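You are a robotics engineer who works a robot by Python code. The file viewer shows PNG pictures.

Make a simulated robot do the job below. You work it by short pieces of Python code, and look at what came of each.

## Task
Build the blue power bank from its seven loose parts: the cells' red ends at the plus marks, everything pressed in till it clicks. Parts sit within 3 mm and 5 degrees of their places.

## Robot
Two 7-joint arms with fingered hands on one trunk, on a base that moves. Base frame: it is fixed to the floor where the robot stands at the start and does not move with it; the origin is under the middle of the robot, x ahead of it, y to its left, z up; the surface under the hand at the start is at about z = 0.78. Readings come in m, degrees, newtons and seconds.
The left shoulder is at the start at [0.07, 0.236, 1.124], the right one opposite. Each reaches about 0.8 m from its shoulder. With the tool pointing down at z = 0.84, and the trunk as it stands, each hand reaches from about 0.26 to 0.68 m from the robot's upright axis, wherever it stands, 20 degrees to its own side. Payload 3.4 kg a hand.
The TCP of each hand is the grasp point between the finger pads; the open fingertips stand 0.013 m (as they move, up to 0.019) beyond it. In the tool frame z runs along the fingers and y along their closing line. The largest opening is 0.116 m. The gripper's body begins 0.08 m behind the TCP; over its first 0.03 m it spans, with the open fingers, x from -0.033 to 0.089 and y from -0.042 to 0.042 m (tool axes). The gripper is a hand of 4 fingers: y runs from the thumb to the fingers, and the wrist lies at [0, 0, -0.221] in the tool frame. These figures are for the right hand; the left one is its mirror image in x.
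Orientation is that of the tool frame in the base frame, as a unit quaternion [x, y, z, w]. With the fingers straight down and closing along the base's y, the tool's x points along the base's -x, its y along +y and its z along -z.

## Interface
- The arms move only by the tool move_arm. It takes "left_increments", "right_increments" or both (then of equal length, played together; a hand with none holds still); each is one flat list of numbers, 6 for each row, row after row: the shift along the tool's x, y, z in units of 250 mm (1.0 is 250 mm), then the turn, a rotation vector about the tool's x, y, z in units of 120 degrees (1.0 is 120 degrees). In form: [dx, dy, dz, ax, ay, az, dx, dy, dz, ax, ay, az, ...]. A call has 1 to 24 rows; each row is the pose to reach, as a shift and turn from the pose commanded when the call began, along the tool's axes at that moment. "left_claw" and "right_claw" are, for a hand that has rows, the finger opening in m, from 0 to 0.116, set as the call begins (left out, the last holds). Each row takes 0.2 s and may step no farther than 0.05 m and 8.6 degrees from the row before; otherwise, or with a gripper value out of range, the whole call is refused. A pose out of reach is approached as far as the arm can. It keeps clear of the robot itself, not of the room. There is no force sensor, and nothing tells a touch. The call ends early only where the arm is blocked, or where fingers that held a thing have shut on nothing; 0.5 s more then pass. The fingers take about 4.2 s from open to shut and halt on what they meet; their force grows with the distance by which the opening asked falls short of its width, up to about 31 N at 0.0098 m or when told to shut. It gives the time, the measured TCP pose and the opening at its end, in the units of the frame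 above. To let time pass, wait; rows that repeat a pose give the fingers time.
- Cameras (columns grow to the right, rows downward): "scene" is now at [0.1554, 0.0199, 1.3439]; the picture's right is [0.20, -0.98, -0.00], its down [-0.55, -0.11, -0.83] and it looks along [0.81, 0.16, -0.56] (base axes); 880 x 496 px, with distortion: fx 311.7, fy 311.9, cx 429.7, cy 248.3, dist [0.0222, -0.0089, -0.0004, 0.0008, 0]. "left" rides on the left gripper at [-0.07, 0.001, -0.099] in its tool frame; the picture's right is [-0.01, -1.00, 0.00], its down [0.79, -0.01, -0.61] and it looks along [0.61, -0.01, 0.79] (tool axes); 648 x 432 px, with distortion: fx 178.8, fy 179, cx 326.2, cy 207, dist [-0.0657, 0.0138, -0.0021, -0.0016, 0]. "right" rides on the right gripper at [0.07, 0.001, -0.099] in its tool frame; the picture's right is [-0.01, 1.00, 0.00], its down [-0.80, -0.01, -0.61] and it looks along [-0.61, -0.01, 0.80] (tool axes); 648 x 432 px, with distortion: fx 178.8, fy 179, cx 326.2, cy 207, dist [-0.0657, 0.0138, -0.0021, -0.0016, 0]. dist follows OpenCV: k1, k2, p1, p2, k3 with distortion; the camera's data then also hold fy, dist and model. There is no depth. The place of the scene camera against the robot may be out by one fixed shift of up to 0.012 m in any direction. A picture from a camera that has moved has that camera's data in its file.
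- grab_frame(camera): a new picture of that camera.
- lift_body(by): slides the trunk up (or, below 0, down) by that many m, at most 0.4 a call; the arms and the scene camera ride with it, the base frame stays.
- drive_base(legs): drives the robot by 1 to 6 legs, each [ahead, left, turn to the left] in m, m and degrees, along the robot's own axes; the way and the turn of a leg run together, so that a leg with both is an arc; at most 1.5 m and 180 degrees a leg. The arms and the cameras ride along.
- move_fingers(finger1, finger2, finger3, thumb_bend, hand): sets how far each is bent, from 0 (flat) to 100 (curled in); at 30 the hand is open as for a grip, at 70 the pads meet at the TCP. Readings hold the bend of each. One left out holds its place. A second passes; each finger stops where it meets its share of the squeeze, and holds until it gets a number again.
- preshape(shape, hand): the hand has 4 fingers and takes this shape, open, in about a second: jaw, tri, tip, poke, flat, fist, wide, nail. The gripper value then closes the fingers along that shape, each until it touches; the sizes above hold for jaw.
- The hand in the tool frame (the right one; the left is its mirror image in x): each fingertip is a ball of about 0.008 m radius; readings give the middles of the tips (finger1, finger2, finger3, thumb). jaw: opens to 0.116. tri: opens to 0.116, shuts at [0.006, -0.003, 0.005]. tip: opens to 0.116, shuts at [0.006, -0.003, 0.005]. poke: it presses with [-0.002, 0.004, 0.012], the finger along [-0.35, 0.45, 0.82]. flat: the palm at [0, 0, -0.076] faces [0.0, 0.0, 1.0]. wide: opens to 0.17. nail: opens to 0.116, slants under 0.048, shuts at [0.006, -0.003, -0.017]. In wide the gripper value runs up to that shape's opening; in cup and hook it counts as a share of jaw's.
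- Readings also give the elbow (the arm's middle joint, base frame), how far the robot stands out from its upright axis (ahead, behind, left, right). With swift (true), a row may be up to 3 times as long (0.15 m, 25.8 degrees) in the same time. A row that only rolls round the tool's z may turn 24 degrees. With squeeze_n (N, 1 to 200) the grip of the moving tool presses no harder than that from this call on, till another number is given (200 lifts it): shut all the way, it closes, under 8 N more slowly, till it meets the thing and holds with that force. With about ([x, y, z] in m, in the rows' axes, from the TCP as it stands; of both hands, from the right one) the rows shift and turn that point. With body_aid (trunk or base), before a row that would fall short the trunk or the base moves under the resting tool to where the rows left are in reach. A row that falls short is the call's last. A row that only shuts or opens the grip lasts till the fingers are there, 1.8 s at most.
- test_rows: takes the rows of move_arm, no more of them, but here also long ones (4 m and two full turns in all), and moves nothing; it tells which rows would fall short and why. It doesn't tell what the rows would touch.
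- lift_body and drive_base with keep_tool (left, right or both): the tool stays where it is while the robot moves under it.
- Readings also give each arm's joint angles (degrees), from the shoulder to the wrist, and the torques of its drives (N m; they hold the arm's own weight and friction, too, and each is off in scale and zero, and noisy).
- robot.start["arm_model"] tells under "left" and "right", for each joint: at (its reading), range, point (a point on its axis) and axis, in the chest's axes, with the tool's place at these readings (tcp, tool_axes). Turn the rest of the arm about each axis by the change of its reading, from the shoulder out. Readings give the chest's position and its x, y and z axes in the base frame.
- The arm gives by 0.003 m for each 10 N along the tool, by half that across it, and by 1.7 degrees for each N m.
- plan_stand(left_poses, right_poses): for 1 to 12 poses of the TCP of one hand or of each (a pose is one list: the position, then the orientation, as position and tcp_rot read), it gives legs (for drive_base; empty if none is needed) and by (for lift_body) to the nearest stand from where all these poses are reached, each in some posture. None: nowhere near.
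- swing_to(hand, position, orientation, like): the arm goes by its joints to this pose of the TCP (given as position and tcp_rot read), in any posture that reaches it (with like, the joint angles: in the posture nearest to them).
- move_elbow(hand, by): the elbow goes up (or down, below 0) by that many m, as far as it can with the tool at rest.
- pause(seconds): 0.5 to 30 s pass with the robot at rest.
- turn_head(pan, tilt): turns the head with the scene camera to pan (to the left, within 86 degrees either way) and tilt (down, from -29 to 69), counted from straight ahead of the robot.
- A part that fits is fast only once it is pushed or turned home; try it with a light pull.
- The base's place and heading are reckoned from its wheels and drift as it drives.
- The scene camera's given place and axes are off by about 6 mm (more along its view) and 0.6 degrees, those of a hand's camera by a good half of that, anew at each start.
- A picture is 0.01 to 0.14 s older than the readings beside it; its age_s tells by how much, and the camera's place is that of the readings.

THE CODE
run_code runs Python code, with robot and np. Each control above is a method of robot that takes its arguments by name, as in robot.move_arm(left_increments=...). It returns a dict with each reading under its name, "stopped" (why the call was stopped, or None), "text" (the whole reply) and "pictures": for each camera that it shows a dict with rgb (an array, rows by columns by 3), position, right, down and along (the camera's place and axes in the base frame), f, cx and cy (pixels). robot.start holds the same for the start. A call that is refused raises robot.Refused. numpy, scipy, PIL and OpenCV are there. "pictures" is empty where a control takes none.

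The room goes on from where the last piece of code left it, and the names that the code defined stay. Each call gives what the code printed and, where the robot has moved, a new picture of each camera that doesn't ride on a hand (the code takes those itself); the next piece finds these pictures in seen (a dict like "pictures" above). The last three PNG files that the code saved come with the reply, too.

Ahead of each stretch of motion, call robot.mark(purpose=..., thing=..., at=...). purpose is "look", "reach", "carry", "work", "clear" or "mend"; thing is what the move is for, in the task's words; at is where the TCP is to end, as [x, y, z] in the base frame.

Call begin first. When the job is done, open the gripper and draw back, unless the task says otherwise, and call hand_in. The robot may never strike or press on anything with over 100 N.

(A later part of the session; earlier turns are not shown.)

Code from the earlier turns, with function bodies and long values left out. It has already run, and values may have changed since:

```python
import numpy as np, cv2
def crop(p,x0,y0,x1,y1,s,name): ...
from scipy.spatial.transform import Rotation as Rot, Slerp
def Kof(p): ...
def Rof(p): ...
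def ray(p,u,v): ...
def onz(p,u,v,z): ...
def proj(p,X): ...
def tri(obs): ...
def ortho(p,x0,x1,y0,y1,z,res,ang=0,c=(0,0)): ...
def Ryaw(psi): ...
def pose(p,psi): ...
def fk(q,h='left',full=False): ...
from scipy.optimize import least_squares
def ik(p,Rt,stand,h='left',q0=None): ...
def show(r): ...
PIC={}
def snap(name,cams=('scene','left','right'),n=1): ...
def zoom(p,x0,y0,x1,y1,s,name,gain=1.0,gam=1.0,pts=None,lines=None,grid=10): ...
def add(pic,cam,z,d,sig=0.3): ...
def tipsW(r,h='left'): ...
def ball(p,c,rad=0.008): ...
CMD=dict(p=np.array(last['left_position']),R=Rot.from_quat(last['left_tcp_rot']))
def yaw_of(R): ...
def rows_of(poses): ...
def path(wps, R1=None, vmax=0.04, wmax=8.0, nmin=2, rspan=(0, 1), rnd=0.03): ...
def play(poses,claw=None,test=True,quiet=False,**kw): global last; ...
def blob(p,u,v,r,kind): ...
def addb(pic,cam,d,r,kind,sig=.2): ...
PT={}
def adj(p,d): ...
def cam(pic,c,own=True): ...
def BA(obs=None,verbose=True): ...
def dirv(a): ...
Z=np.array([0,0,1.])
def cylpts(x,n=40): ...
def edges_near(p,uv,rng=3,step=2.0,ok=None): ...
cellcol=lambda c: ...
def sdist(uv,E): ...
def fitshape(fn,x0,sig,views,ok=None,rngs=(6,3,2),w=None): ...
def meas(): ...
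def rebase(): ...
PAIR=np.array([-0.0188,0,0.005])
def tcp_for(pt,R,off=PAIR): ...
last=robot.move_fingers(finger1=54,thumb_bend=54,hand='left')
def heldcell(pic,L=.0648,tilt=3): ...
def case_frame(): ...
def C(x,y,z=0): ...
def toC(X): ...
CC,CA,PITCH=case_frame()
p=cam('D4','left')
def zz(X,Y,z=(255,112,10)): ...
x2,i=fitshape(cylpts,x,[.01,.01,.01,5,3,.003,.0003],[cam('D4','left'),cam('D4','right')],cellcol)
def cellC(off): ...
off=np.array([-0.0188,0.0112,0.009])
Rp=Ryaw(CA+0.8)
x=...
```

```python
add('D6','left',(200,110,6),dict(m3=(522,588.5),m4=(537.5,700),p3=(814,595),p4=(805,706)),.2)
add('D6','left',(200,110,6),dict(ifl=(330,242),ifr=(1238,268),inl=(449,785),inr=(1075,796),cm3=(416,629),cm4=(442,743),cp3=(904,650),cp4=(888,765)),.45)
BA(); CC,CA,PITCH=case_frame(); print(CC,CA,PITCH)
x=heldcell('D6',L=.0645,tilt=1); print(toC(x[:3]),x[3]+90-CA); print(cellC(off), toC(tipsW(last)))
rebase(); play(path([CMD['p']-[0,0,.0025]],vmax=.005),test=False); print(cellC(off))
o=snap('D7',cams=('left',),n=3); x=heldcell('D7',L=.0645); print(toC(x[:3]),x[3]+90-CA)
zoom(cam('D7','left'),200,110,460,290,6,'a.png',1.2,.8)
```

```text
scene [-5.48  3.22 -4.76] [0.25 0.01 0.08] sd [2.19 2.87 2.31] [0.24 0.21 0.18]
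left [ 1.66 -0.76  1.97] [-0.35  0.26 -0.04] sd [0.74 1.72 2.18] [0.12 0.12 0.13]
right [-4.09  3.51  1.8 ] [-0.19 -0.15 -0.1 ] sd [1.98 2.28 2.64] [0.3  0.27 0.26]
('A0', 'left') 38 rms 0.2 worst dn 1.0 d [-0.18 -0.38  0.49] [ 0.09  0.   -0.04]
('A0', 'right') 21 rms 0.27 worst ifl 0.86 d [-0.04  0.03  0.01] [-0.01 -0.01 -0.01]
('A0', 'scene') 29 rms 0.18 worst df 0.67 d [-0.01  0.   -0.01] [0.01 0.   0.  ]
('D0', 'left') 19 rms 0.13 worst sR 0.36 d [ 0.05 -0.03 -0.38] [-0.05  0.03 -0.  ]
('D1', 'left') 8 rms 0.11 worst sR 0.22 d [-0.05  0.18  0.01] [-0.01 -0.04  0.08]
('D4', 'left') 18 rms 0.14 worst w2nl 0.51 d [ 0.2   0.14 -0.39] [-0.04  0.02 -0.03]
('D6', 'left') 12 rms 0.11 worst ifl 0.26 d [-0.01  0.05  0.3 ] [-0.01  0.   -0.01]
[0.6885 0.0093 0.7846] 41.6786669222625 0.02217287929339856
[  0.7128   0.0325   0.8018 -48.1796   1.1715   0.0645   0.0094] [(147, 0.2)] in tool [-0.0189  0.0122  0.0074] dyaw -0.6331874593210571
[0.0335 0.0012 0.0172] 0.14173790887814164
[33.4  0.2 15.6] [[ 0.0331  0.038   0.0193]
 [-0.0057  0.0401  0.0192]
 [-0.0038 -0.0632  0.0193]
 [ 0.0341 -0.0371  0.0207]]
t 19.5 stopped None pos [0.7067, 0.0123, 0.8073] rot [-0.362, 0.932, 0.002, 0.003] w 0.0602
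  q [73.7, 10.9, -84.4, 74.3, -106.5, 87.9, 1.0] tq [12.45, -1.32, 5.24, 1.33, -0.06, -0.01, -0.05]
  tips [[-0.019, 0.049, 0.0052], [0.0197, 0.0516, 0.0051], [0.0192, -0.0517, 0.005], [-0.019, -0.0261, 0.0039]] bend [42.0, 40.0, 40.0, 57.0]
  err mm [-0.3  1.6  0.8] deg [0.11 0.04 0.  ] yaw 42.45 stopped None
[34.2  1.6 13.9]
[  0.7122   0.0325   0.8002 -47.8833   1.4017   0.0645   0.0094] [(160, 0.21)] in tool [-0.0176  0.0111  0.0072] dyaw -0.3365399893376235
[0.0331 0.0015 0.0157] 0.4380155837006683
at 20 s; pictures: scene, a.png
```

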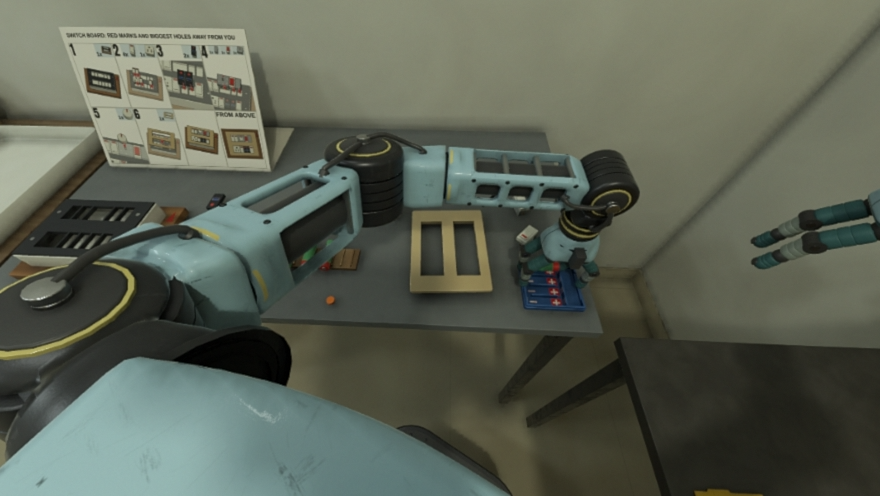

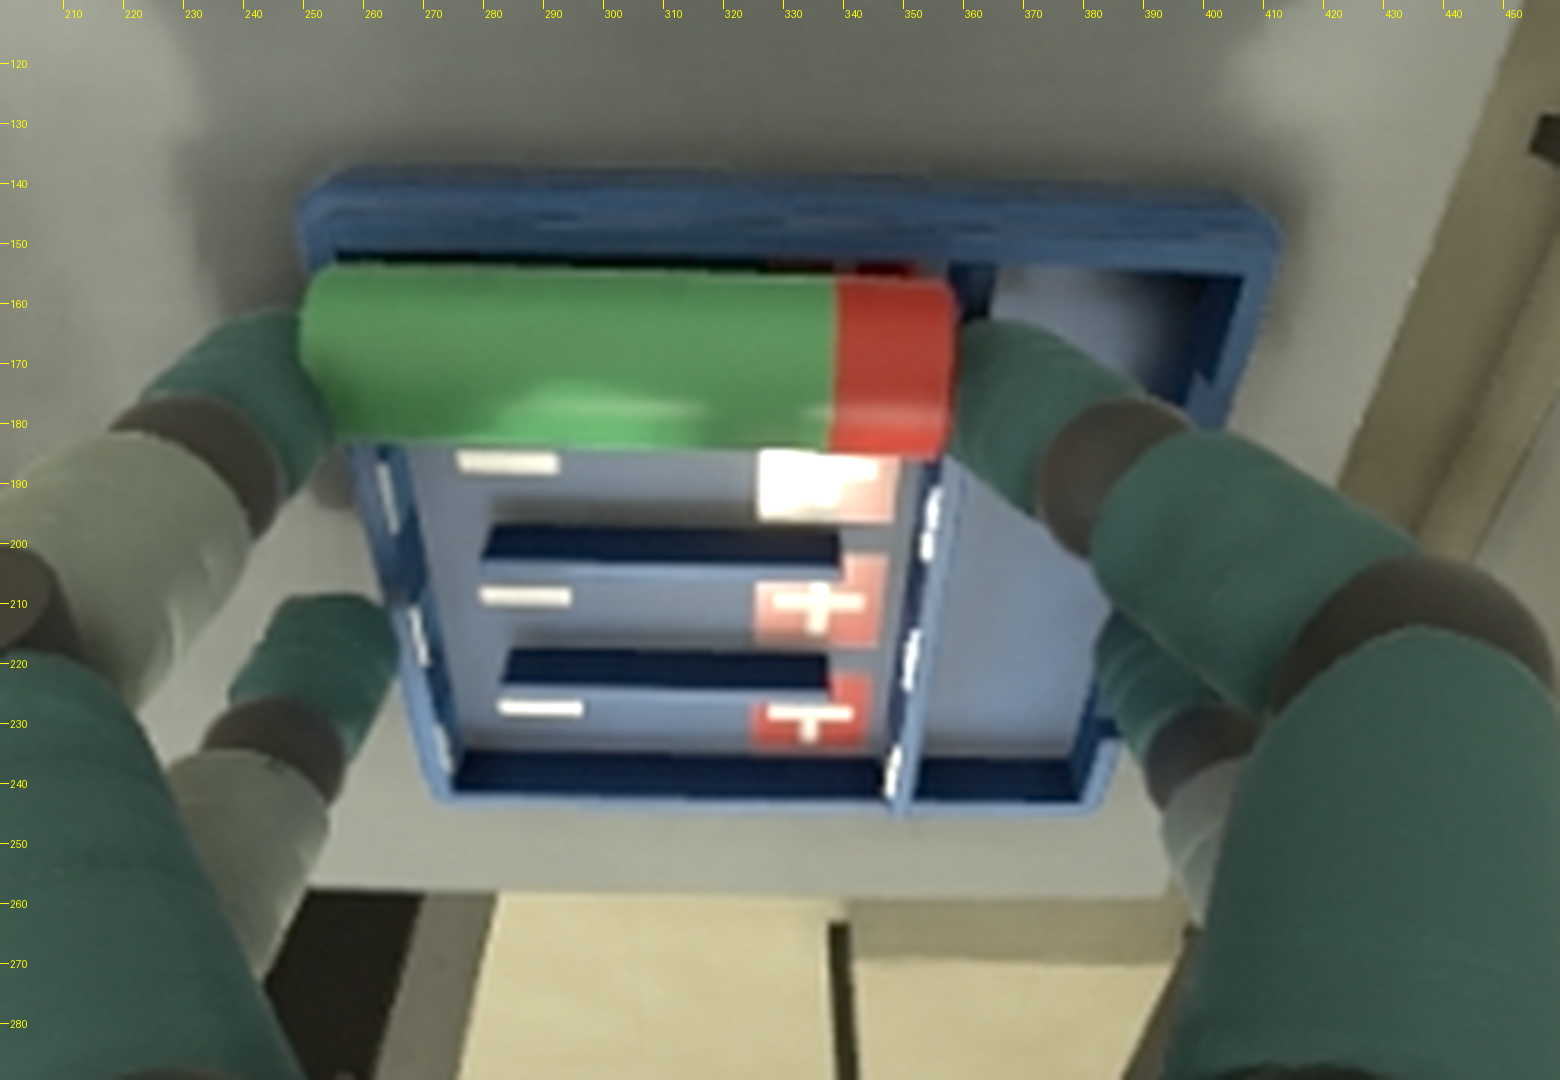

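```python
r_=PIC['A1']['r'];p_=PIC['A1']['left'];Rt=Rot.from_quat(r_['left_tcp_rot']).as_matrix()
CT_R=Rt.T@Rof(p_); CT_p=Rt.T@(p_['position']-r_['left_position']); print(CT_p,CT_R)
for k in PIC:
    r_=PIC[k]['r'];p_=PIC[k]['left'];Rt=Rot.from_quat(r_['left_tcp_rot']).as_matrix()
    print(k,Rt.T@(p_['position']-r_['left_position']),np.degrees(Rot.from_matrix(Rt.T@Rof(p_)@CT_R.T).as_rotvec()))
last=robot.move_fingers(finger1=36,thumb_bend=48,hand='left'); show(last)
o=snap('D8',n=3)
def baycell(pic,b,z=.011,cams=('left',)):
    x,i=fitshape(cylpts,[*C((2.5-b)*PITCH,.001,z),CA-90,0,.0645,.0093],[.002,.002,.01,2,3,.00001,.0003],[cam(pic,c) for c in cams],cellcol,rngs=(4,3,2))
    print('bay',b,np.round(toC(x[:3])*1000,1),'yaw',round(x[3]+90-CA,1),'tilt',round(x[4],1),i); return x
x=baycell('D8',1)
zoom(cam('D8','left'),200,110,460,290,6,'a.png',1.2,.8,lines=cylpts(x))
zoom(cam('D8','right'),430,20,600,170,7,'b.png',1.4,.8,lines=cylpts(x))
```

```text
[-0.0696  0.0017 -0.1004] [[-0.0076  0.7939  0.608 ]
 [-1.     -0.0058 -0.0048]
 [-0.0003 -0.608   0.7939]]
A0 [-0.0697  0.0017 -0.1004] [ 0.      0.0023 -0.    ]
A1 [-0.0696  0.0017 -0.1004] [0. 0. 0.]
D0 [-0.071   0.0012 -0.0986] [-0.0176 -0.0554 -0.1689]
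D1 [-0.0706  0.0008 -0.0997] [-0.0469 -0.1055 -0.1702]
D2 [-0.0706  0.0006 -0.0996] [-0.1393 -0.0336 -0.1725]
D3 [-0.0706  0.0006 -0.0996] [-0.1393 -0.0336 -0.1725]
D4 [-0.0704  0.0012 -0.0975] [ 0.0809 -0.1292 -0.0624]
D5 [-0.0704  0.0027 -0.0994] [-0.0161 -0.1468 -0.1988]
D6 [-0.0707  0.0015 -0.1001] [-0.1144 -0.1475 -0.1498]
D7 [-0.0693  0.0007 -0.1001] [-0.0073 -0.1452 -0.235 ]
t 20.5 stopped None pos [0.7079, 0.01, 0.8059] rot [-0.362, 0.932, 0.002, 0.003] w 0.084
  q [73.6, 10.8, -84.5, 74.2, -106.6, 87.8, 1.0] tq [13.79, -1.41, 5.77, 1.28, -0.03, 0.05, -0.11]
  tips [[-0.0193, 0.0585, 0.0042], [0.0197, 0.0516, 0.0051], [0.0192, -0.0517, 0.005], [-0.0188, -0.041, 0.0049]] bend [36.0, 40.0, 40.0, 47.0]
bay 1 [33.  -1.9 14.6] yaw 0.6 tilt -1.1 [(172, 0.19)]
at 21 s; pictures: scene, a.png, b.png
```

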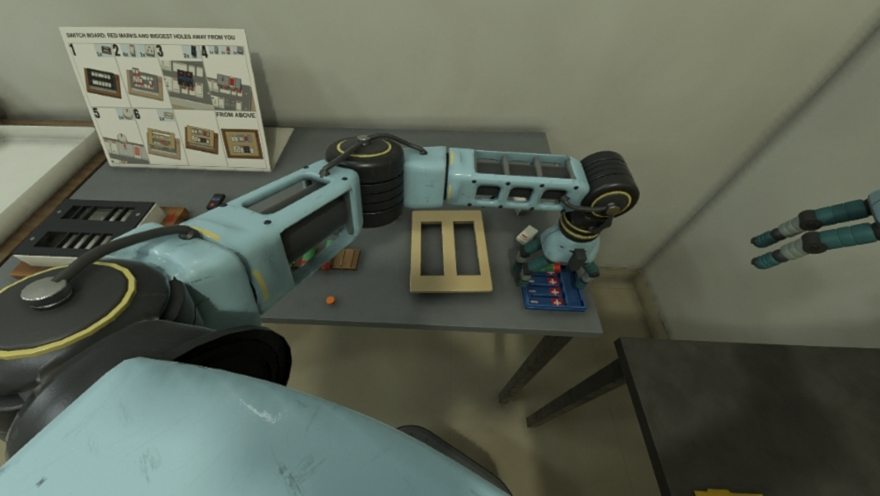

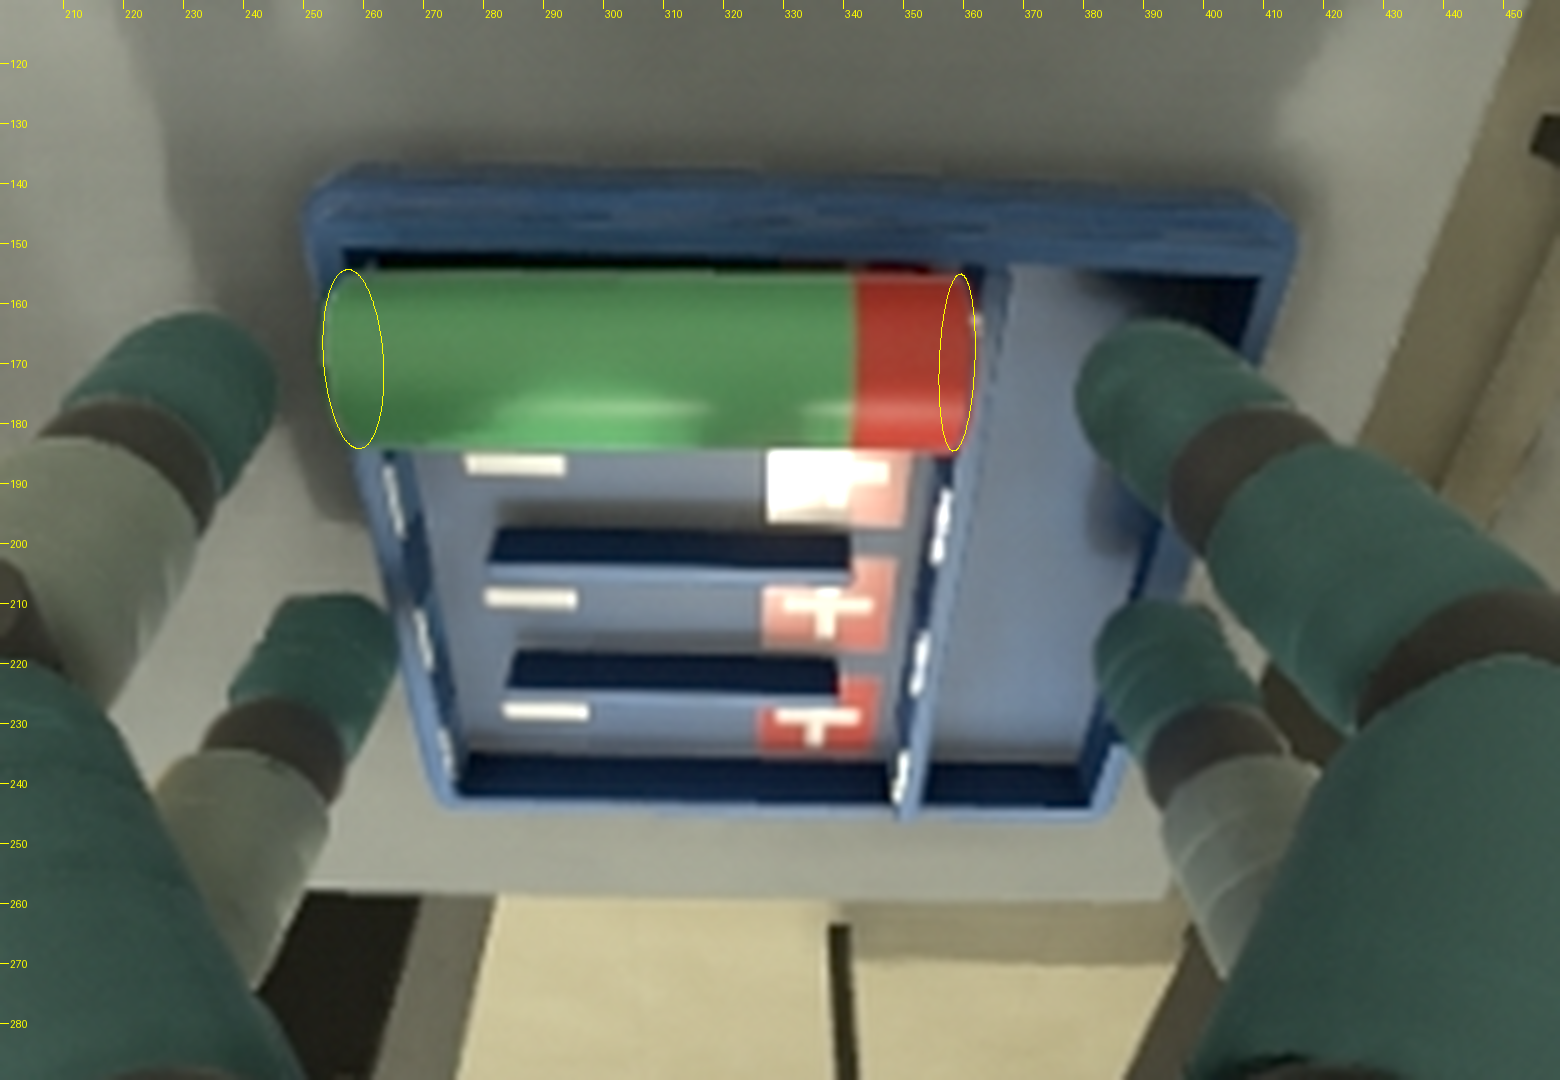

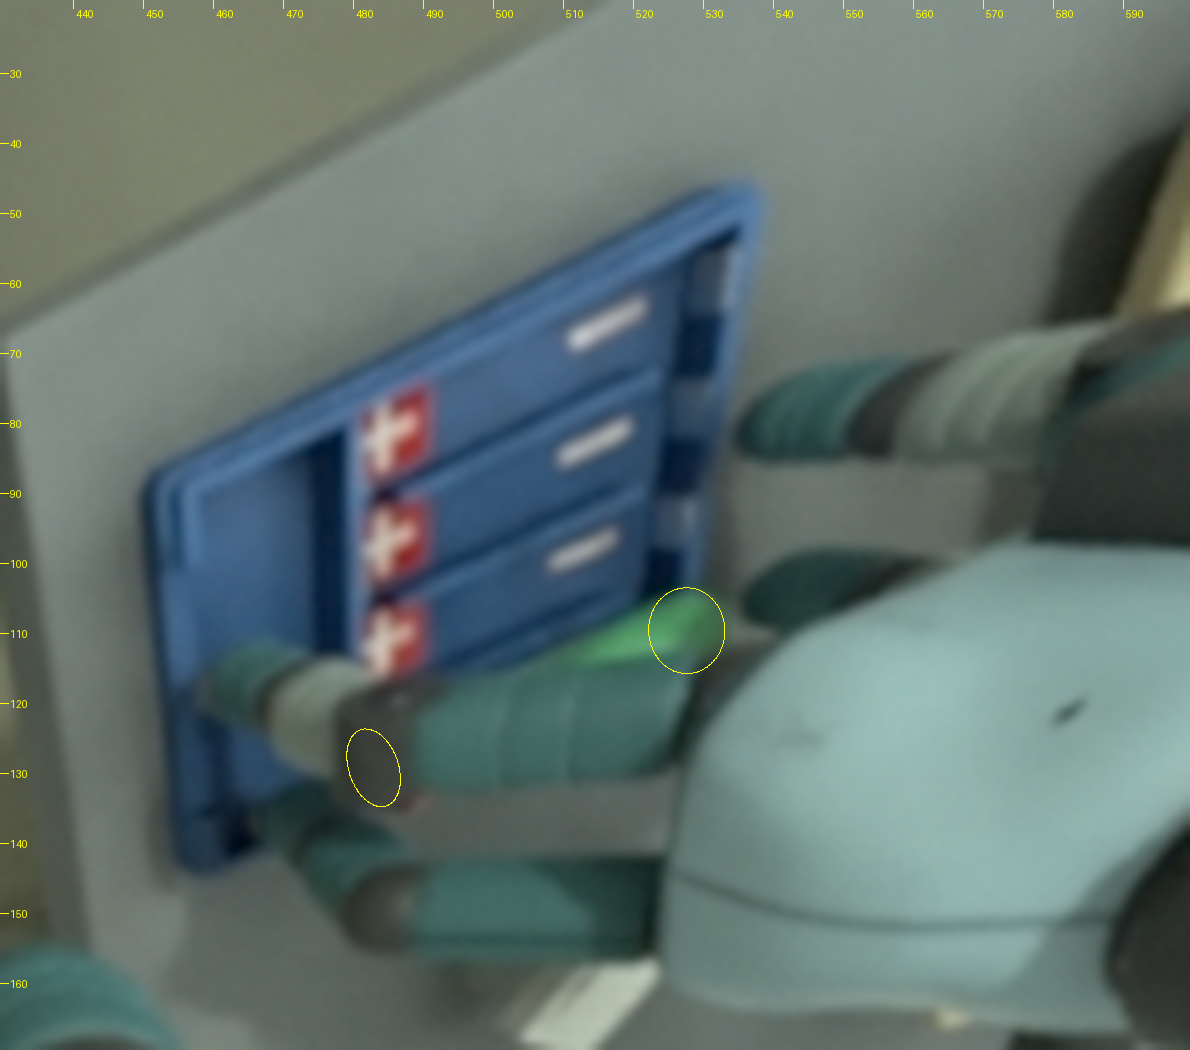

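```python
CC0,CA0=CC.copy(),CA
FE={k:toC(PT[k]) for k in PT if k[0] in 'imp' or k[:2] in('cm','cp')}
FE['notch_n']=np.array([-.030,-.0645,.0093]);FE['div_n']=np.array([-.043,-.036,.0093]);FE['bfl_n']=np.array([-.043,-.0638,0])
def Cw(f,c,a): f=np.atleast_2d(f); return c+f[:,:1]*dirv(a)+f[:,1:2]*dirv(a+90)+f[:,2:]*Z
def patch(p,f,c,a,half,res=.00025):
    g=np.arange(-half,half+1e-9,res); Y,X=np.meshgrid(g,g)
    W=Cw(np.stack([X.ravel()+f[0],Y.ravel()+f[1],np.full(X.size,f[2])],1),c,a)
    uv=proj(p,W).reshape(X.shape+(2,)).astype(np.float32); return cv2.remap(p['rgb'],uv[...,0],uv[...,1],cv2.INTER_CUBIC).astype(np.float32)
REF=dict(left=[('D6',CC0,CA0,['m3','m4','p3','p4','ifr','inl','inr','cm3','cm4','cp3','cp4','notch_n','div_n','bfl_n']),('D4',CC0,CA0,['m1','p1','m4','p4','ifl','ifr','inl','inr','cm4','cp4','cp1','cm1','div_n'])],
         right=[('A0',CC0,CA0,['m1','m2','m3','m4','p1','p2','p3','p4','ifl','ifr','inl','inr','div_n'])],scene=[('A0',CC0,CA0,['m1','m2','m3','m4','p1','p2','p3','p4','ifl','ifr','inl','inr'])])
def findcase(pic,c='left',thr=.8,srch=.005,zs=.001,apply=False):
    global CC,CA
    p=cam(pic,c,own=False); F=[];U=[];N=[]
    for rp,rc,ra,ks in REF[c]:
        for k in ks:
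            h=.008 if k[0] in 'mp' or c!='left' else .005
            T=patch(cam(rp,c),FE[k],rc,ra,h); I=patch(p,FE[k],CC,CA,h+srch)
            m=cv2.matchTemplate(I,T,cv2.TM_CCOEFF_NORMED); i,j=np.unravel_index(m.argmax(),m.shape)
            if m.max()<thr or min(i,j)==0 or max(i,j)==m.shape[0]-1: continue
            d=(np.array([i,j])-(m.shape[0]-1)/2)*.00025
            F.append(FE[k]);U.append(proj(p,Cw(FE[k]+[*d,0],CC,CA))[0]);N.append(k)
    if len(F)<3: print('case: too few',N); return None
    F=np.array(F);U=np.array(U)
    f=lambda x:np.r_[((proj(p,Cw(F,CC0+x[:3]/1000,CA0+x[3]))-U)/.3).ravel(),x[2]/1000/zs]
    s=least_squares(f,np.r_[(CC-CC0)*1000,CA-CA0]+1e-3,loss='cauchy',f_scale=1.5); x=s.x
    c1=CC0+x[:3]/1000; print('case',pic,c,'vs now',np.round(toC(c1)*1000,1),'yaw',round(CA0+x[3],2),'n',len(N),'inl',int((np.abs(s.fun[:-1].reshape(-1,2)).max(1)<2.5).sum()))
    if apply: CC,CA=c1,CA0+x[3]
    return c1,CA0+x[3]
for k in ['D4','D5','D6','D7','D8']: findcase(k)
for k in ['D4','D6','D8']: findcase(k,'right',zs=.0001);findcase(k,'scene',zs=.0001)
findcase('D8',apply=True); x=baycell('D8',1)
r_=PIC['D8']['r'];p_=PIC['D8']['left'];Rt=Rot.from_quat(r_['left_tcp_rot']).as_matrix(); print(Rt.T@(p_['position']-r_['left_position']))
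```

```text
case D4 left vs now [-0.2  0.2 -0.7] yaw 41.6 n 24 inl 23
case D5 left vs now [ 0.   0.8 -0.6] yaw 41.75 n 21 inl 20
case D6 left vs now [ 0.3 -0.   0.3] yaw 41.67 n 22 inl 21
case D7 left vs now [-0.4 -0.4  0. ] yaw 41.71 n 22 inl 22
case D8 left vs now [ 0.2 -2.7  0.5] yaw 41.61 n 22 inl 21
case D4 right vs now [0.7 0.  0. ] yaw 41.56 n 12 inl 12
case D4 scene vs now [ 0.3 -0.2  0. ] yaw 41.62 n 11 inl 11
case D6 right vs now [ 0.5 -0.1  0. ] yaw 41.63 n 10 inl 10
case D6 scene vs now [ 0.2 -0.3 -0. ] yaw 41.56 n 8 inl 8
case D8 right vs now [ 0.4 -1.6  0. ] yaw 41.38 n 10 inl 10
case D8 scene vs now [ 0.1 -1.7 -0. ] yaw 41.61 n 7 inl 7
case D8 left vs now [ 0.2 -2.7  0.5] yaw 41.61 n 22 inl 21
bay 1 [32.8  0.9 14. ] yaw 0.6 tilt -1.3 [(170, 0.2)]
[-0.0703  0.0018 -0.1005]
at 21 s; pictures: none, as the robot has not moved
```

```python
CC=Cw([.0001,-.0019,0],CC0,CA0)[0]; CA=41.6
def jac(r):
    q=np.array(r['left_joint angles'],float); p0,_=fk(q); A=np.array(r['chest axes']).T
    return np.stack([A@(fk(q+np.eye(7)[i]*.01)[0]-p0)/np.radians(.01) for i in range(7)],1)
def force(r,t0):
    J=jac(r); dt=np.array(r['left_joint torques'])-t0; w=1/np.array([.5,.4,.25,.25,.08,.08,.05])
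    F=np.linalg.lstsq(J.T*w[:,None],-dt*w,rcond=None)[0]; fz=-(J[2]*w*w)@dt/((J[2]*w)@(J[2]*w)); return np.round(F,1),round(float(fz),1)
def tipC(): T=toC(tipsW(last)); return np.round(T[[0,3]]*1000,1).tolist()
Rp=Ryaw(CA)
robot.mark(purpose='work',thing='first cell',at=list(map(float,tcp_for(C(1.5*PITCH,.0007,.024),Rp))))
rebase(); play(path([tcp_for(C(1.5*PITCH,-.006,.039),Rp)],Rp,vmax=.02),test=False,quiet=True)
play(path([tcp_for(C(1.5*PITCH,.0007,.038),Rp)],Rp,nmin=11),claw=.018,test=False); print(tipC())
T0=np.array(last['left_joint torques'])
o=snap('D9',cams=('left',),n=3); findcase('D9'); x=baycell('D9',1,.014)
zoom(cam('D9','left'),200,110,460,290,6,'a.png',1.2,.8)
```

```text
err mm [0.1 0.5 0.9] deg [-0.28 -0.23  0.34] yaw 41.94 stopped None
t 24.9 stopped None pos [0.6989, 0.0186, 0.828] rot [-0.358, 0.934, -0.003, 0.001] w 0.0178
  q [75.0, 14.1, -83.0, 78.9, -104.9, 89.9, 1.6] tq [13.74, -0.72, 5.98, 0.95, -0.04, 0.03, -0.09]
  tips [[-0.019, 0.0167, 0.0046], [0.0195, 0.0176, 0.0049], [0.019, -0.0168, 0.0051], [-0.0184, -0.0168, 0.0048]] bend [64.0, 64.0, 64.0, 64.0]
  err mm [-1.3  0.5  0.4] deg [-0.28 -0.23  0.34] yaw 41.94 stopped None
[[32.7, 18.7, 38.7], [32.3, -14.8, 38.7]]
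case D9 left vs now [-0.5  0.6 -0.4] yaw 41.4 n 8 inl 8
bay 1 [33.3  1.4 13.9] yaw 0.8 tilt -0.7 [(90, 0.04)]
at 25 s; pictures: scene, a.png
```

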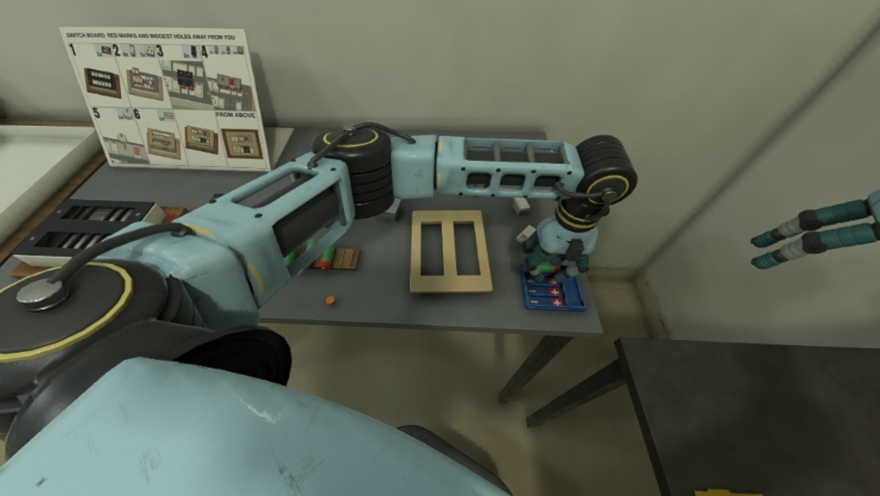

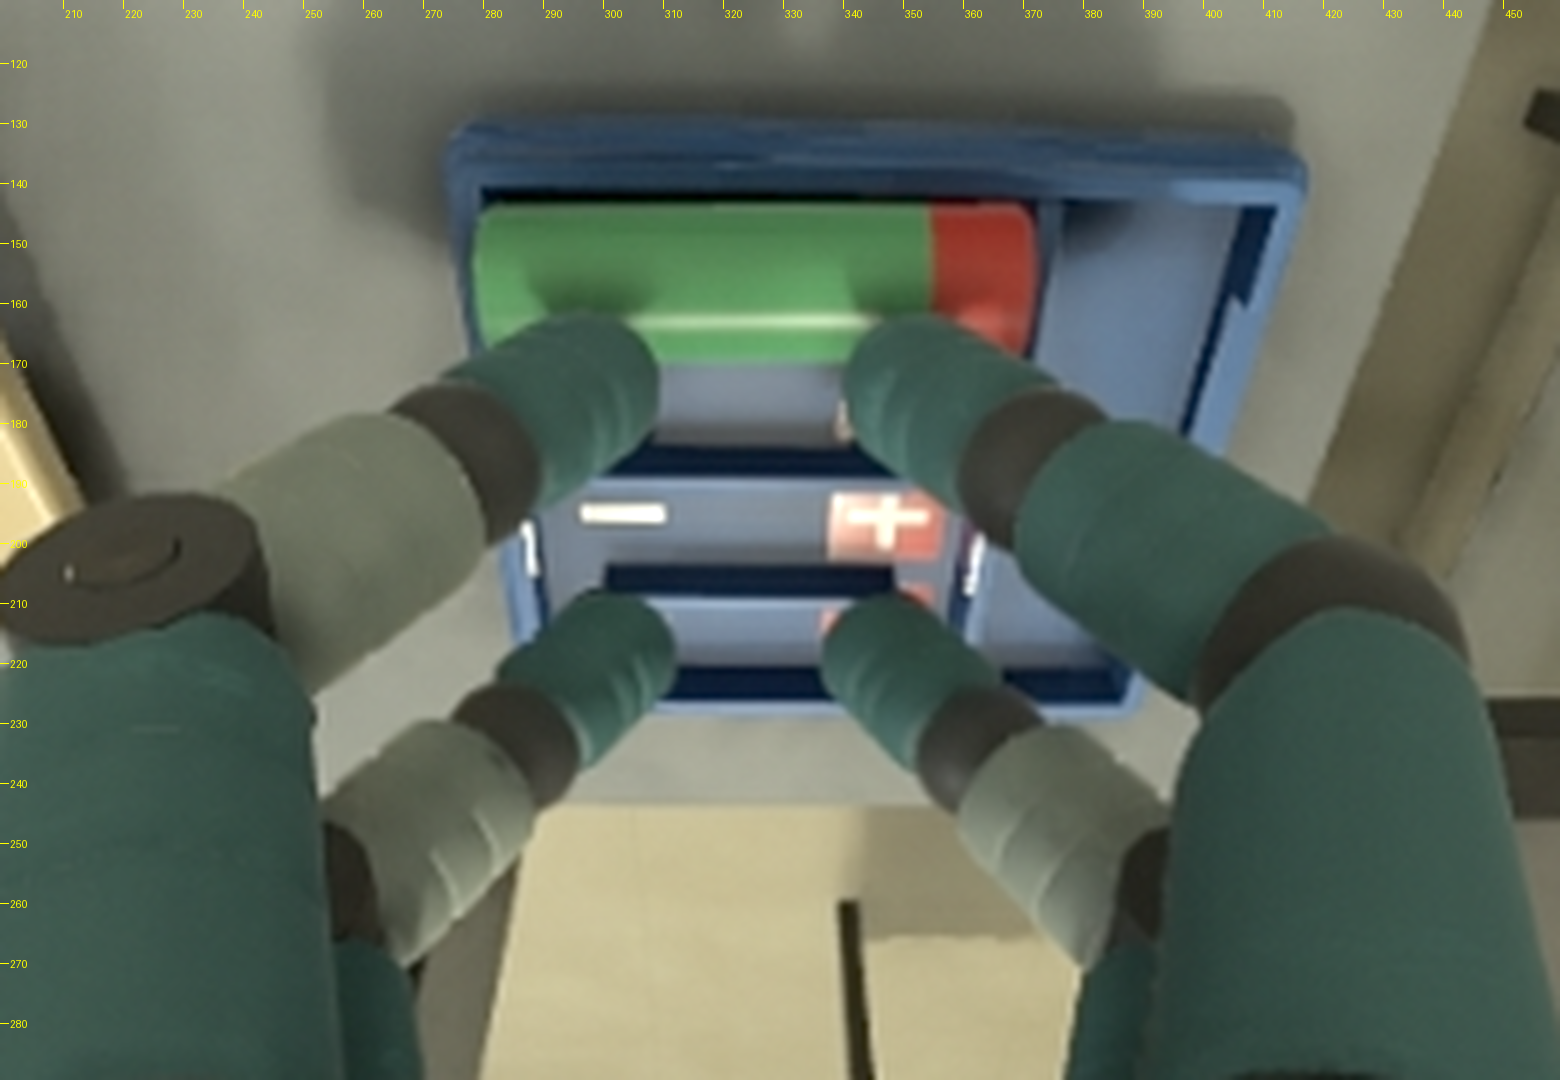

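```python
def pressto(pt,R,name,b,vmax=.005,off=PAIR):
    play(path([tcp_for(pt,R,off)],R,vmax=vmax),test=False,quiet=True)
    print('tips',tipC(),'F',force(last,T0),last['left_joint torques'],last['left_fingertips'])
    snap(name,cams=('left',),n=2)
    if b:
        fc=findcase(name,thr=.75); x=baycell(name,b,.011)
        if fc: print('   rel',np.round((toC(x[:3])-toC(fc[0]))*1000,1))
pressto(C(1.5*PITCH+.0005,.0,.024),Rp,'D10',1)
zoom(cam('D10','left'),200,110,460,290,5,'a.png',1.2,.8)
if force(last,T0)[1]<18:
    pressto(C(1.5*PITCH+.0005,.0,.020),Rp,'D11',1,.003)
    zoom(cam('D11','left'),200,110,460,290,5,'b.png',1.2,.8)
```

```text
err mm [-0.1  1.9  3.1] deg [-0.27 -0.59  0.49] yaw 42.09 stopped None
tips [[35.0, 18.3, 27.5], [34.7, -15.2, 27.6]] F (array([-0.5,  0.9,  7.1]), 6.4) [10.07, -0.59, 4.23, 0.63, 0.0, -0.18, -0.08] [[-0.019, 0.0167, 0.0046], [0.0195, 0.0176, 0.0049], [0.019, -0.0168, 0.0051], [-0.0184, -0.0168, 0.0048]]
case D10 left vs now [-0.4  0.1 -0.7] yaw 41.56 n 10 inl 9
bay 1 [32.9  1.2  9.9] yaw 2.0 tilt 1.1 [(84, 0.17)]
   rel [33.3  1.1 10.6]
  err mm [-0.9  0.1  5.1] deg [-0.16 -0.55  0.49] yaw 42.09 stopped None
tips [[33.5, 18.1, 25.8], [32.9, -16.1, 25.6]] F (array([-0.3,  2.2, 10.8]), 9.7) [9.09, -1.1, 2.94, 0.67, 0.24, -0.35, -0.09] [[-0.0193, 0.0173, 0.0043], [0.0195, 0.0176, 0.0049], [0.019, -0.0168, 0.0051], [-0.0184, -0.0168, 0.0048]]
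case D11 left vs now [-1.4 -0.6 -0.8] yaw 41.67 n 9 inl 7
bay 1 [32.   0.8  7.9] yaw -0.0 tilt -0.9 [(90, 0.21)]
   rel [33.4  1.3  8.7]
at 27 s; pictures: scene, a.png, b.png
```

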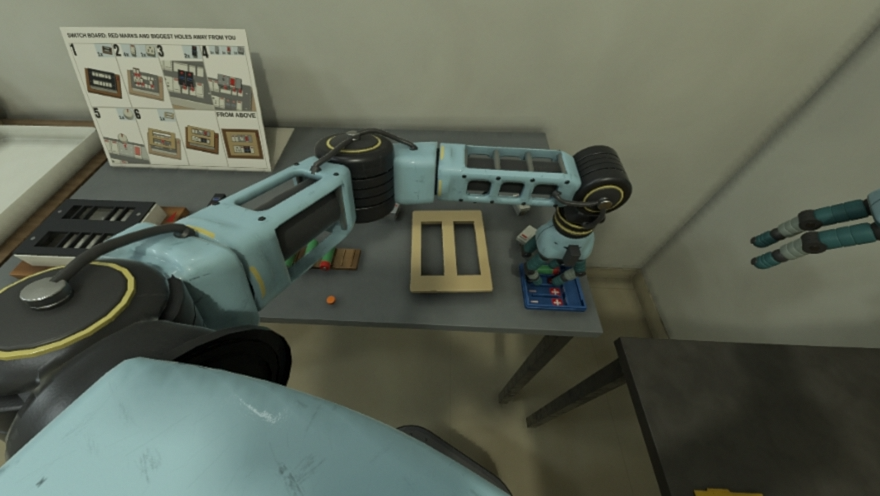

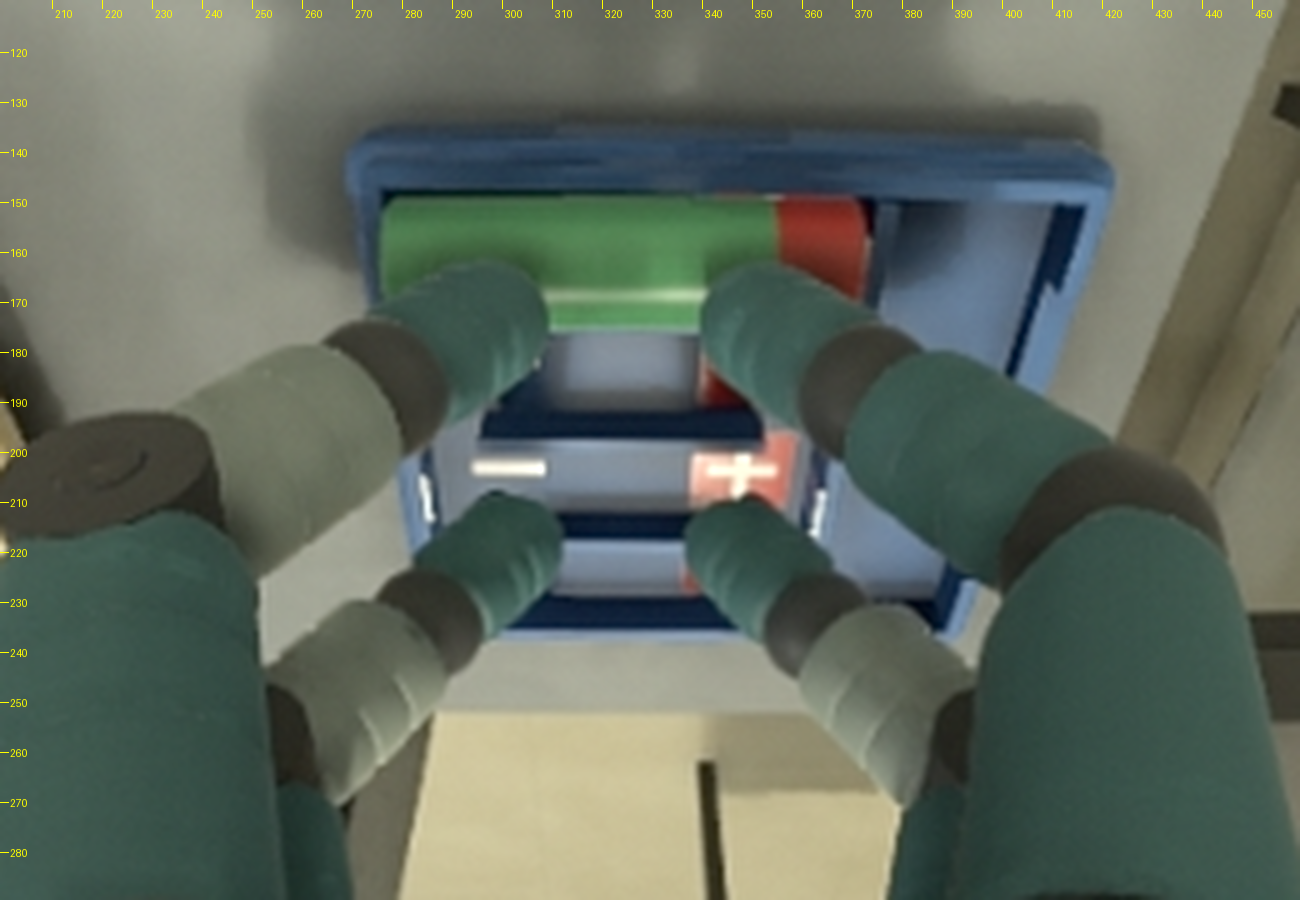

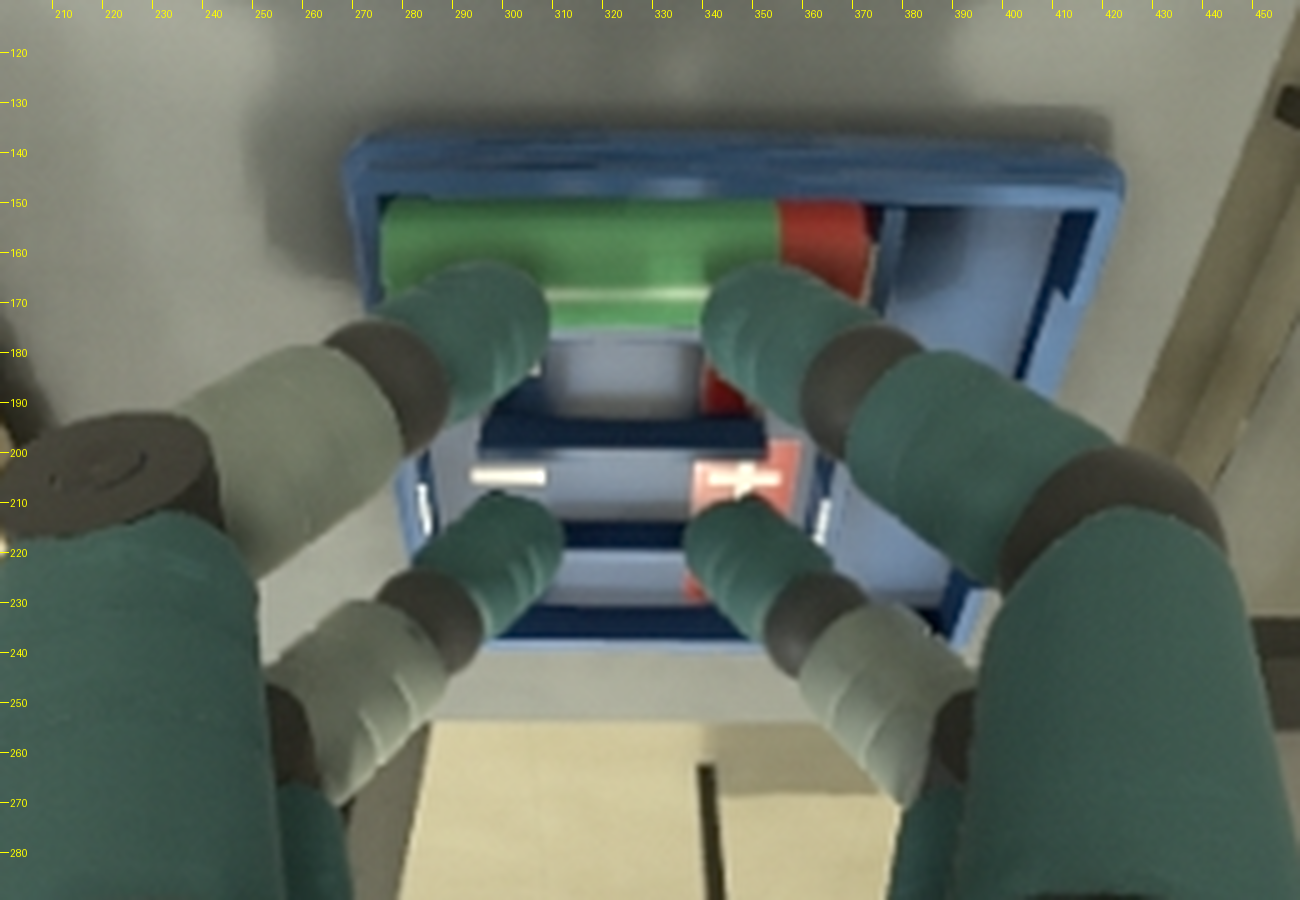

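```python
pressto(C(1.5*PITCH+.0005,.0,.017),Rp,'D12',1,.003)
robot.mark(purpose='clear',thing='first cell',at=list(map(float,tcp_for(C(1.5*PITCH,0,.05),Rp))))
play(path([tcp_for(C(1.5*PITCH+.0005,0,.05),Rp)],Rp,vmax=.02),test=False,quiet=True)
o=snap('D13',n=3); fc=findcase('D13'); x=baycell('D13',1,.010); print('rel',np.round((toC(x[:3])-toC(fc[0]))*1000,1))
findcase('D13','right',zs=.0001);findcase('D13','scene',zs=.0001)
zoom(cam('D13','left'),220,100,440,250,6,'a.png',1.2,.8,lines=cylpts(x))
zoom(cam('D13','right'),430,20,600,170,7,'b.png',1.4,.8,lines=cylpts(x))
```

```text
err mm [-1.   0.3  8.1] deg [ 0.14 -0.68  0.49] yaw 42.09 stopped None
tips [[33.0, 17.5, 25.3], [33.0, -15.8, 25.6]] F (array([-2.2,  2. , 17.8]), 15.7) [6.54, -0.08, 1.21, -0.26, -0.05, -0.62, -0.12] [[-0.0187, 0.0165, 0.0049], [0.0195, 0.0176, 0.0049], [0.019, -0.0168, 0.0051], [-0.0184, -0.0168, 0.0048]]
case D12 left vs now [-0.9 -0.4 -0.9] yaw 41.62 n 9 inl 7
bay 1 [32.6  0.9  7.8] yaw -0.5 tilt -0.7 [(88, 0.19)]
   rel [33.5  1.3  8.7]
  err mm [-0.9  0.2 -0.1] deg [-0.32 -0.12  0.34] yaw 41.94 stopped None
case D13 left vs now [ 0.4 -1.5  0.7] yaw 40.98 n 10 inl 6
bay 1 [33.6 -0.7  9.9] yaw -1.1 tilt -6.6 [(94, 0.21)]
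rel [33.2  0.8  9.1]
case D13 right vs now [ 1.1 -0.5  0. ] yaw 41.39 n 10 inl 10
case D13 scene vs now [ 0.7 -0.6  0. ] yaw 41.3 n 8 inl 8
at 29 s; pictures: scene, a.png, b.png
```

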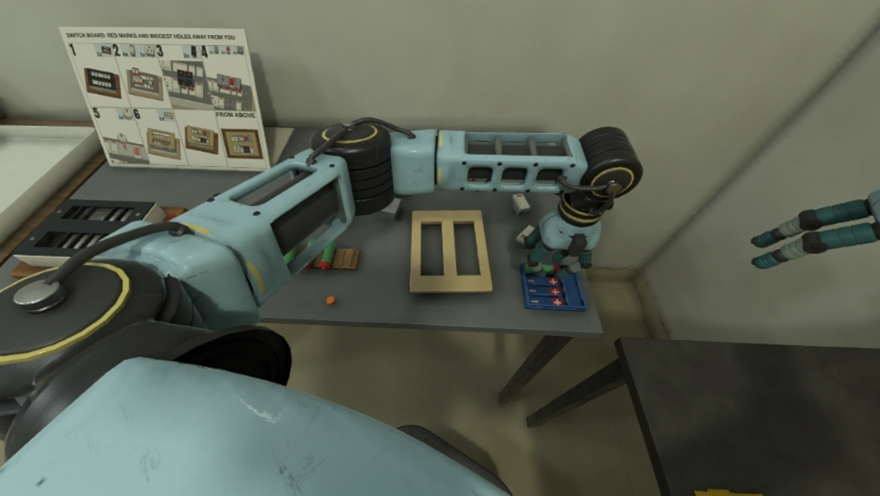

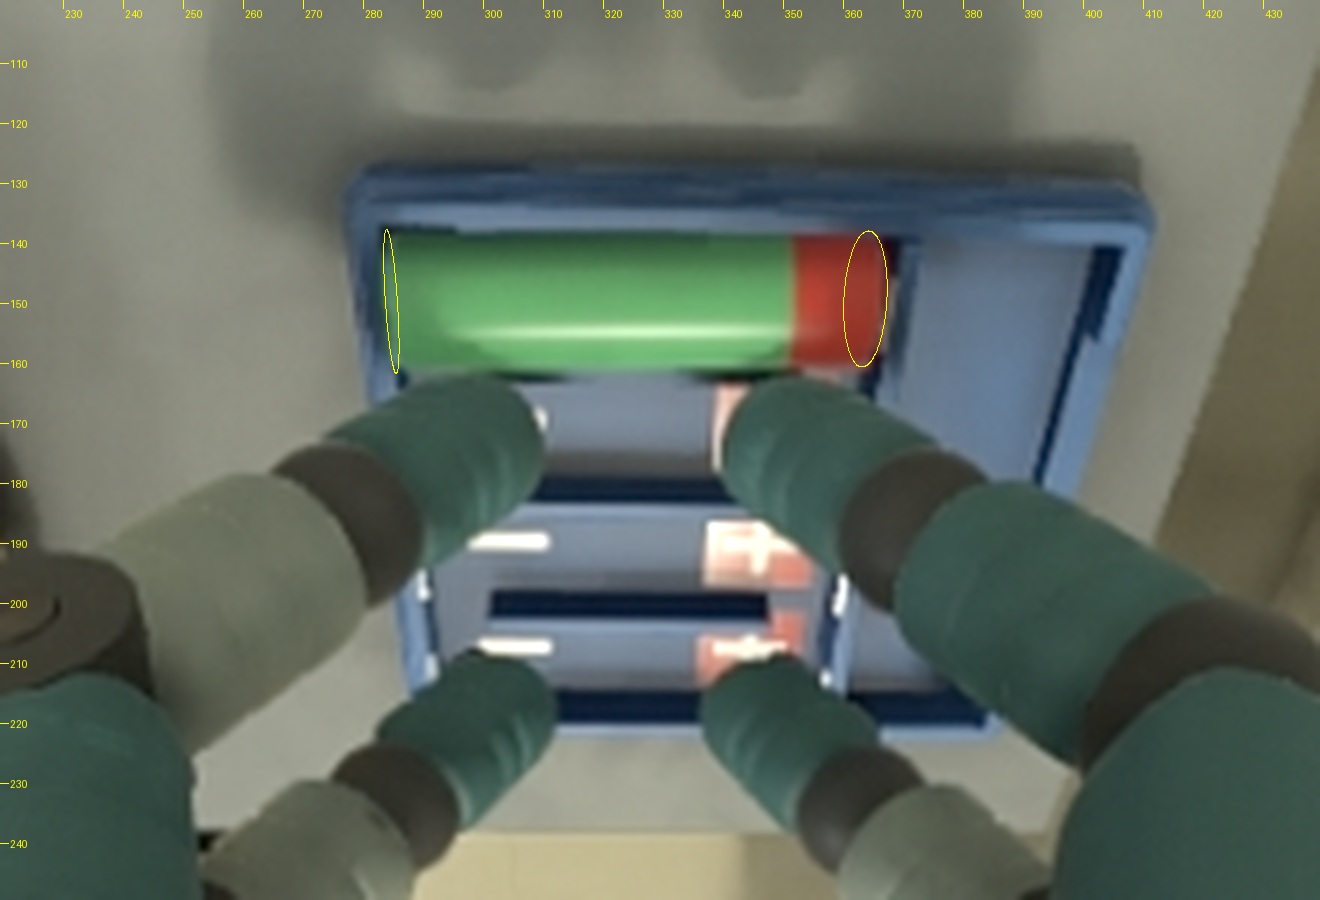

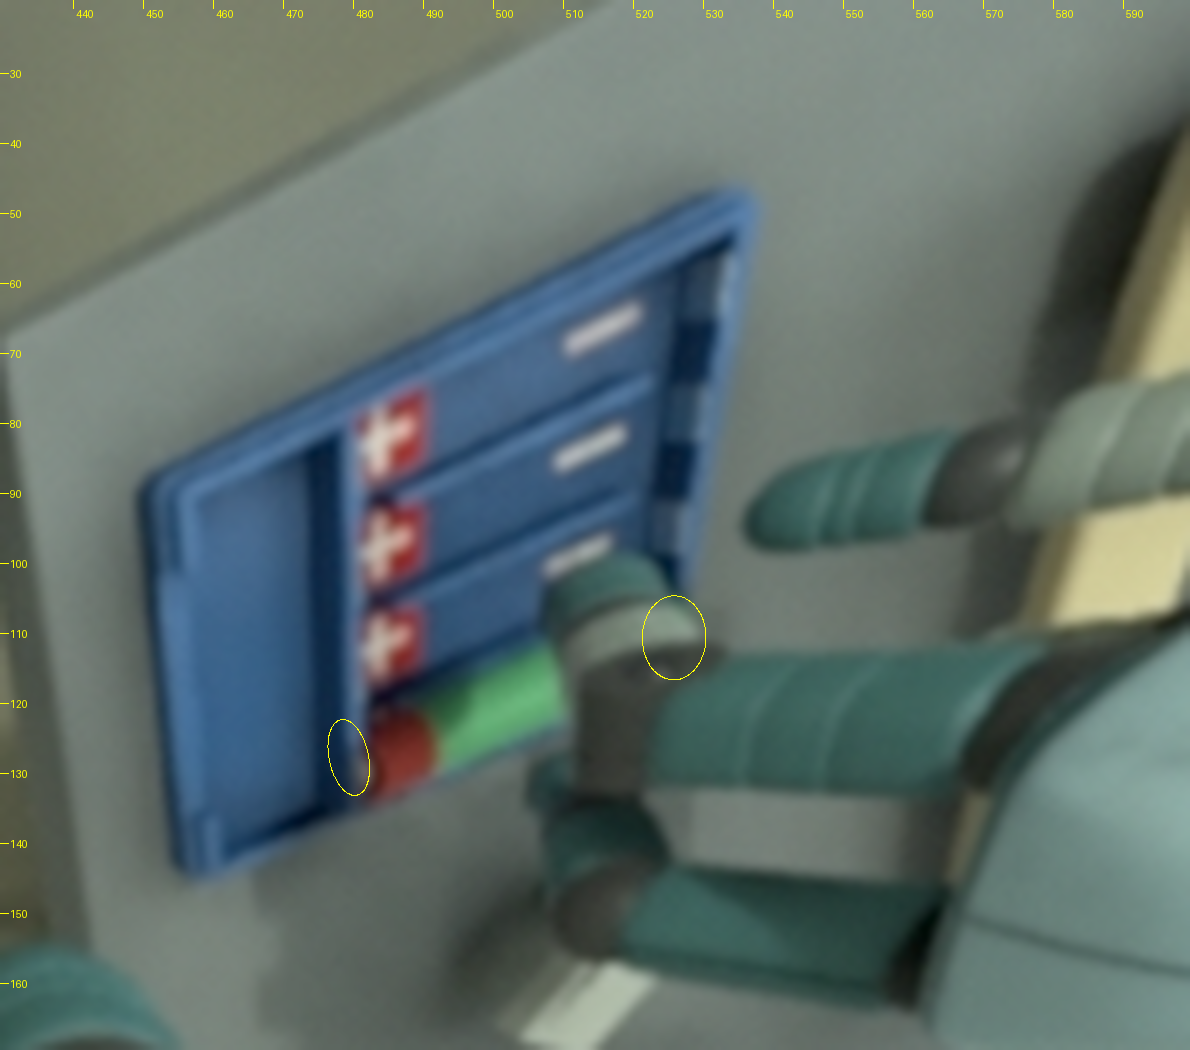

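```python
CC=C(.0004,-.0006); CA=41.45
Rg=Ryaw(-48.3); g=tcp_for([.4420,.3555,.800],Rg)
robot.mark(purpose='reach',thing='second cell',at=list(map(float,g)))
rebase(); play(path([CMD['p']+[-.03,.04,.04],g+[0,0,.075],g+[0,0,.03]],Rg,vmax=.04,rspan=(0,.9),rnd=.04),claw=.088)
o=snap('C0',n=3)
def rackcell(pic,c):
    x,i=fitshape(cylpts,[*c[:2],.796,41.7,0,.0645,.0093],[.01,.01,.001,5,.01,.00001,.0003],[cam(pic,'left')],cellcol); print('rack',x,i); return x
x=rackcell('C0',[.442,.3555]); xc=x
findcase('C0','right',zs=.0001);findcase('C0','scene',zs=.0001)
seat=lambda b,z=.0092:[*C((2.5-b)*PITCH,.001,z),CA-90,0,.0645,.0093]
zoom(cam('C0','left'),0,0,648,432,2,'a.png',1.1,.9,lines=cylpts(x),grid=50)
zoom(cam('C0','right'),442,38,550,152,10,'b.png',1.5,.8,lines=cylpts(seat(1)))
```

```text
test: 14 every row is in reach
left fingertips at the last pose, as now bent (base frame): [[0.456, 0.368, 0.832], [0.431, 0.396, 0.831], [0.405, 0.374, 0.831], [0.43, 0.346, 0.831]]
t 33.3 stopped None pos [0.4305, 0.3703, 0.8363] rot [0.411, 0.912, 0.001, 0.0] w 0.0881
  q [68.7, 102.9, -83.9, 125.3, -94.9, 75.3, -129.5] tq [4.02, 3.06, 6.0, 0.33, 0.01, 0.08, -0.01]
  tips [[-0.019, 0.0511, 0.0052], [0.0187, 0.0519, 0.005], [0.0194, -0.0517, 0.0053], [-0.0192, -0.0516, 0.0052]] bend [40.0, 40.0, 40.0, 39.0]
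  err mm [1.  0.8 1.3] deg [ 0.1  -0.05 -0.22] yaw -48.52 stopped None
rack [ 0.4365  0.3565  0.7962 41.7529  0.      0.0645  0.0094] [(134, 0.19)]
case C0 right vs now [-1.9  0.3  0. ] yaw 41.34 n 10 inl 10
case C0 scene vs now [0.3 0.1 0. ] yaw 41.38 n 9 inl 9
at 33 s; pictures: scene, a.png, b.png
```

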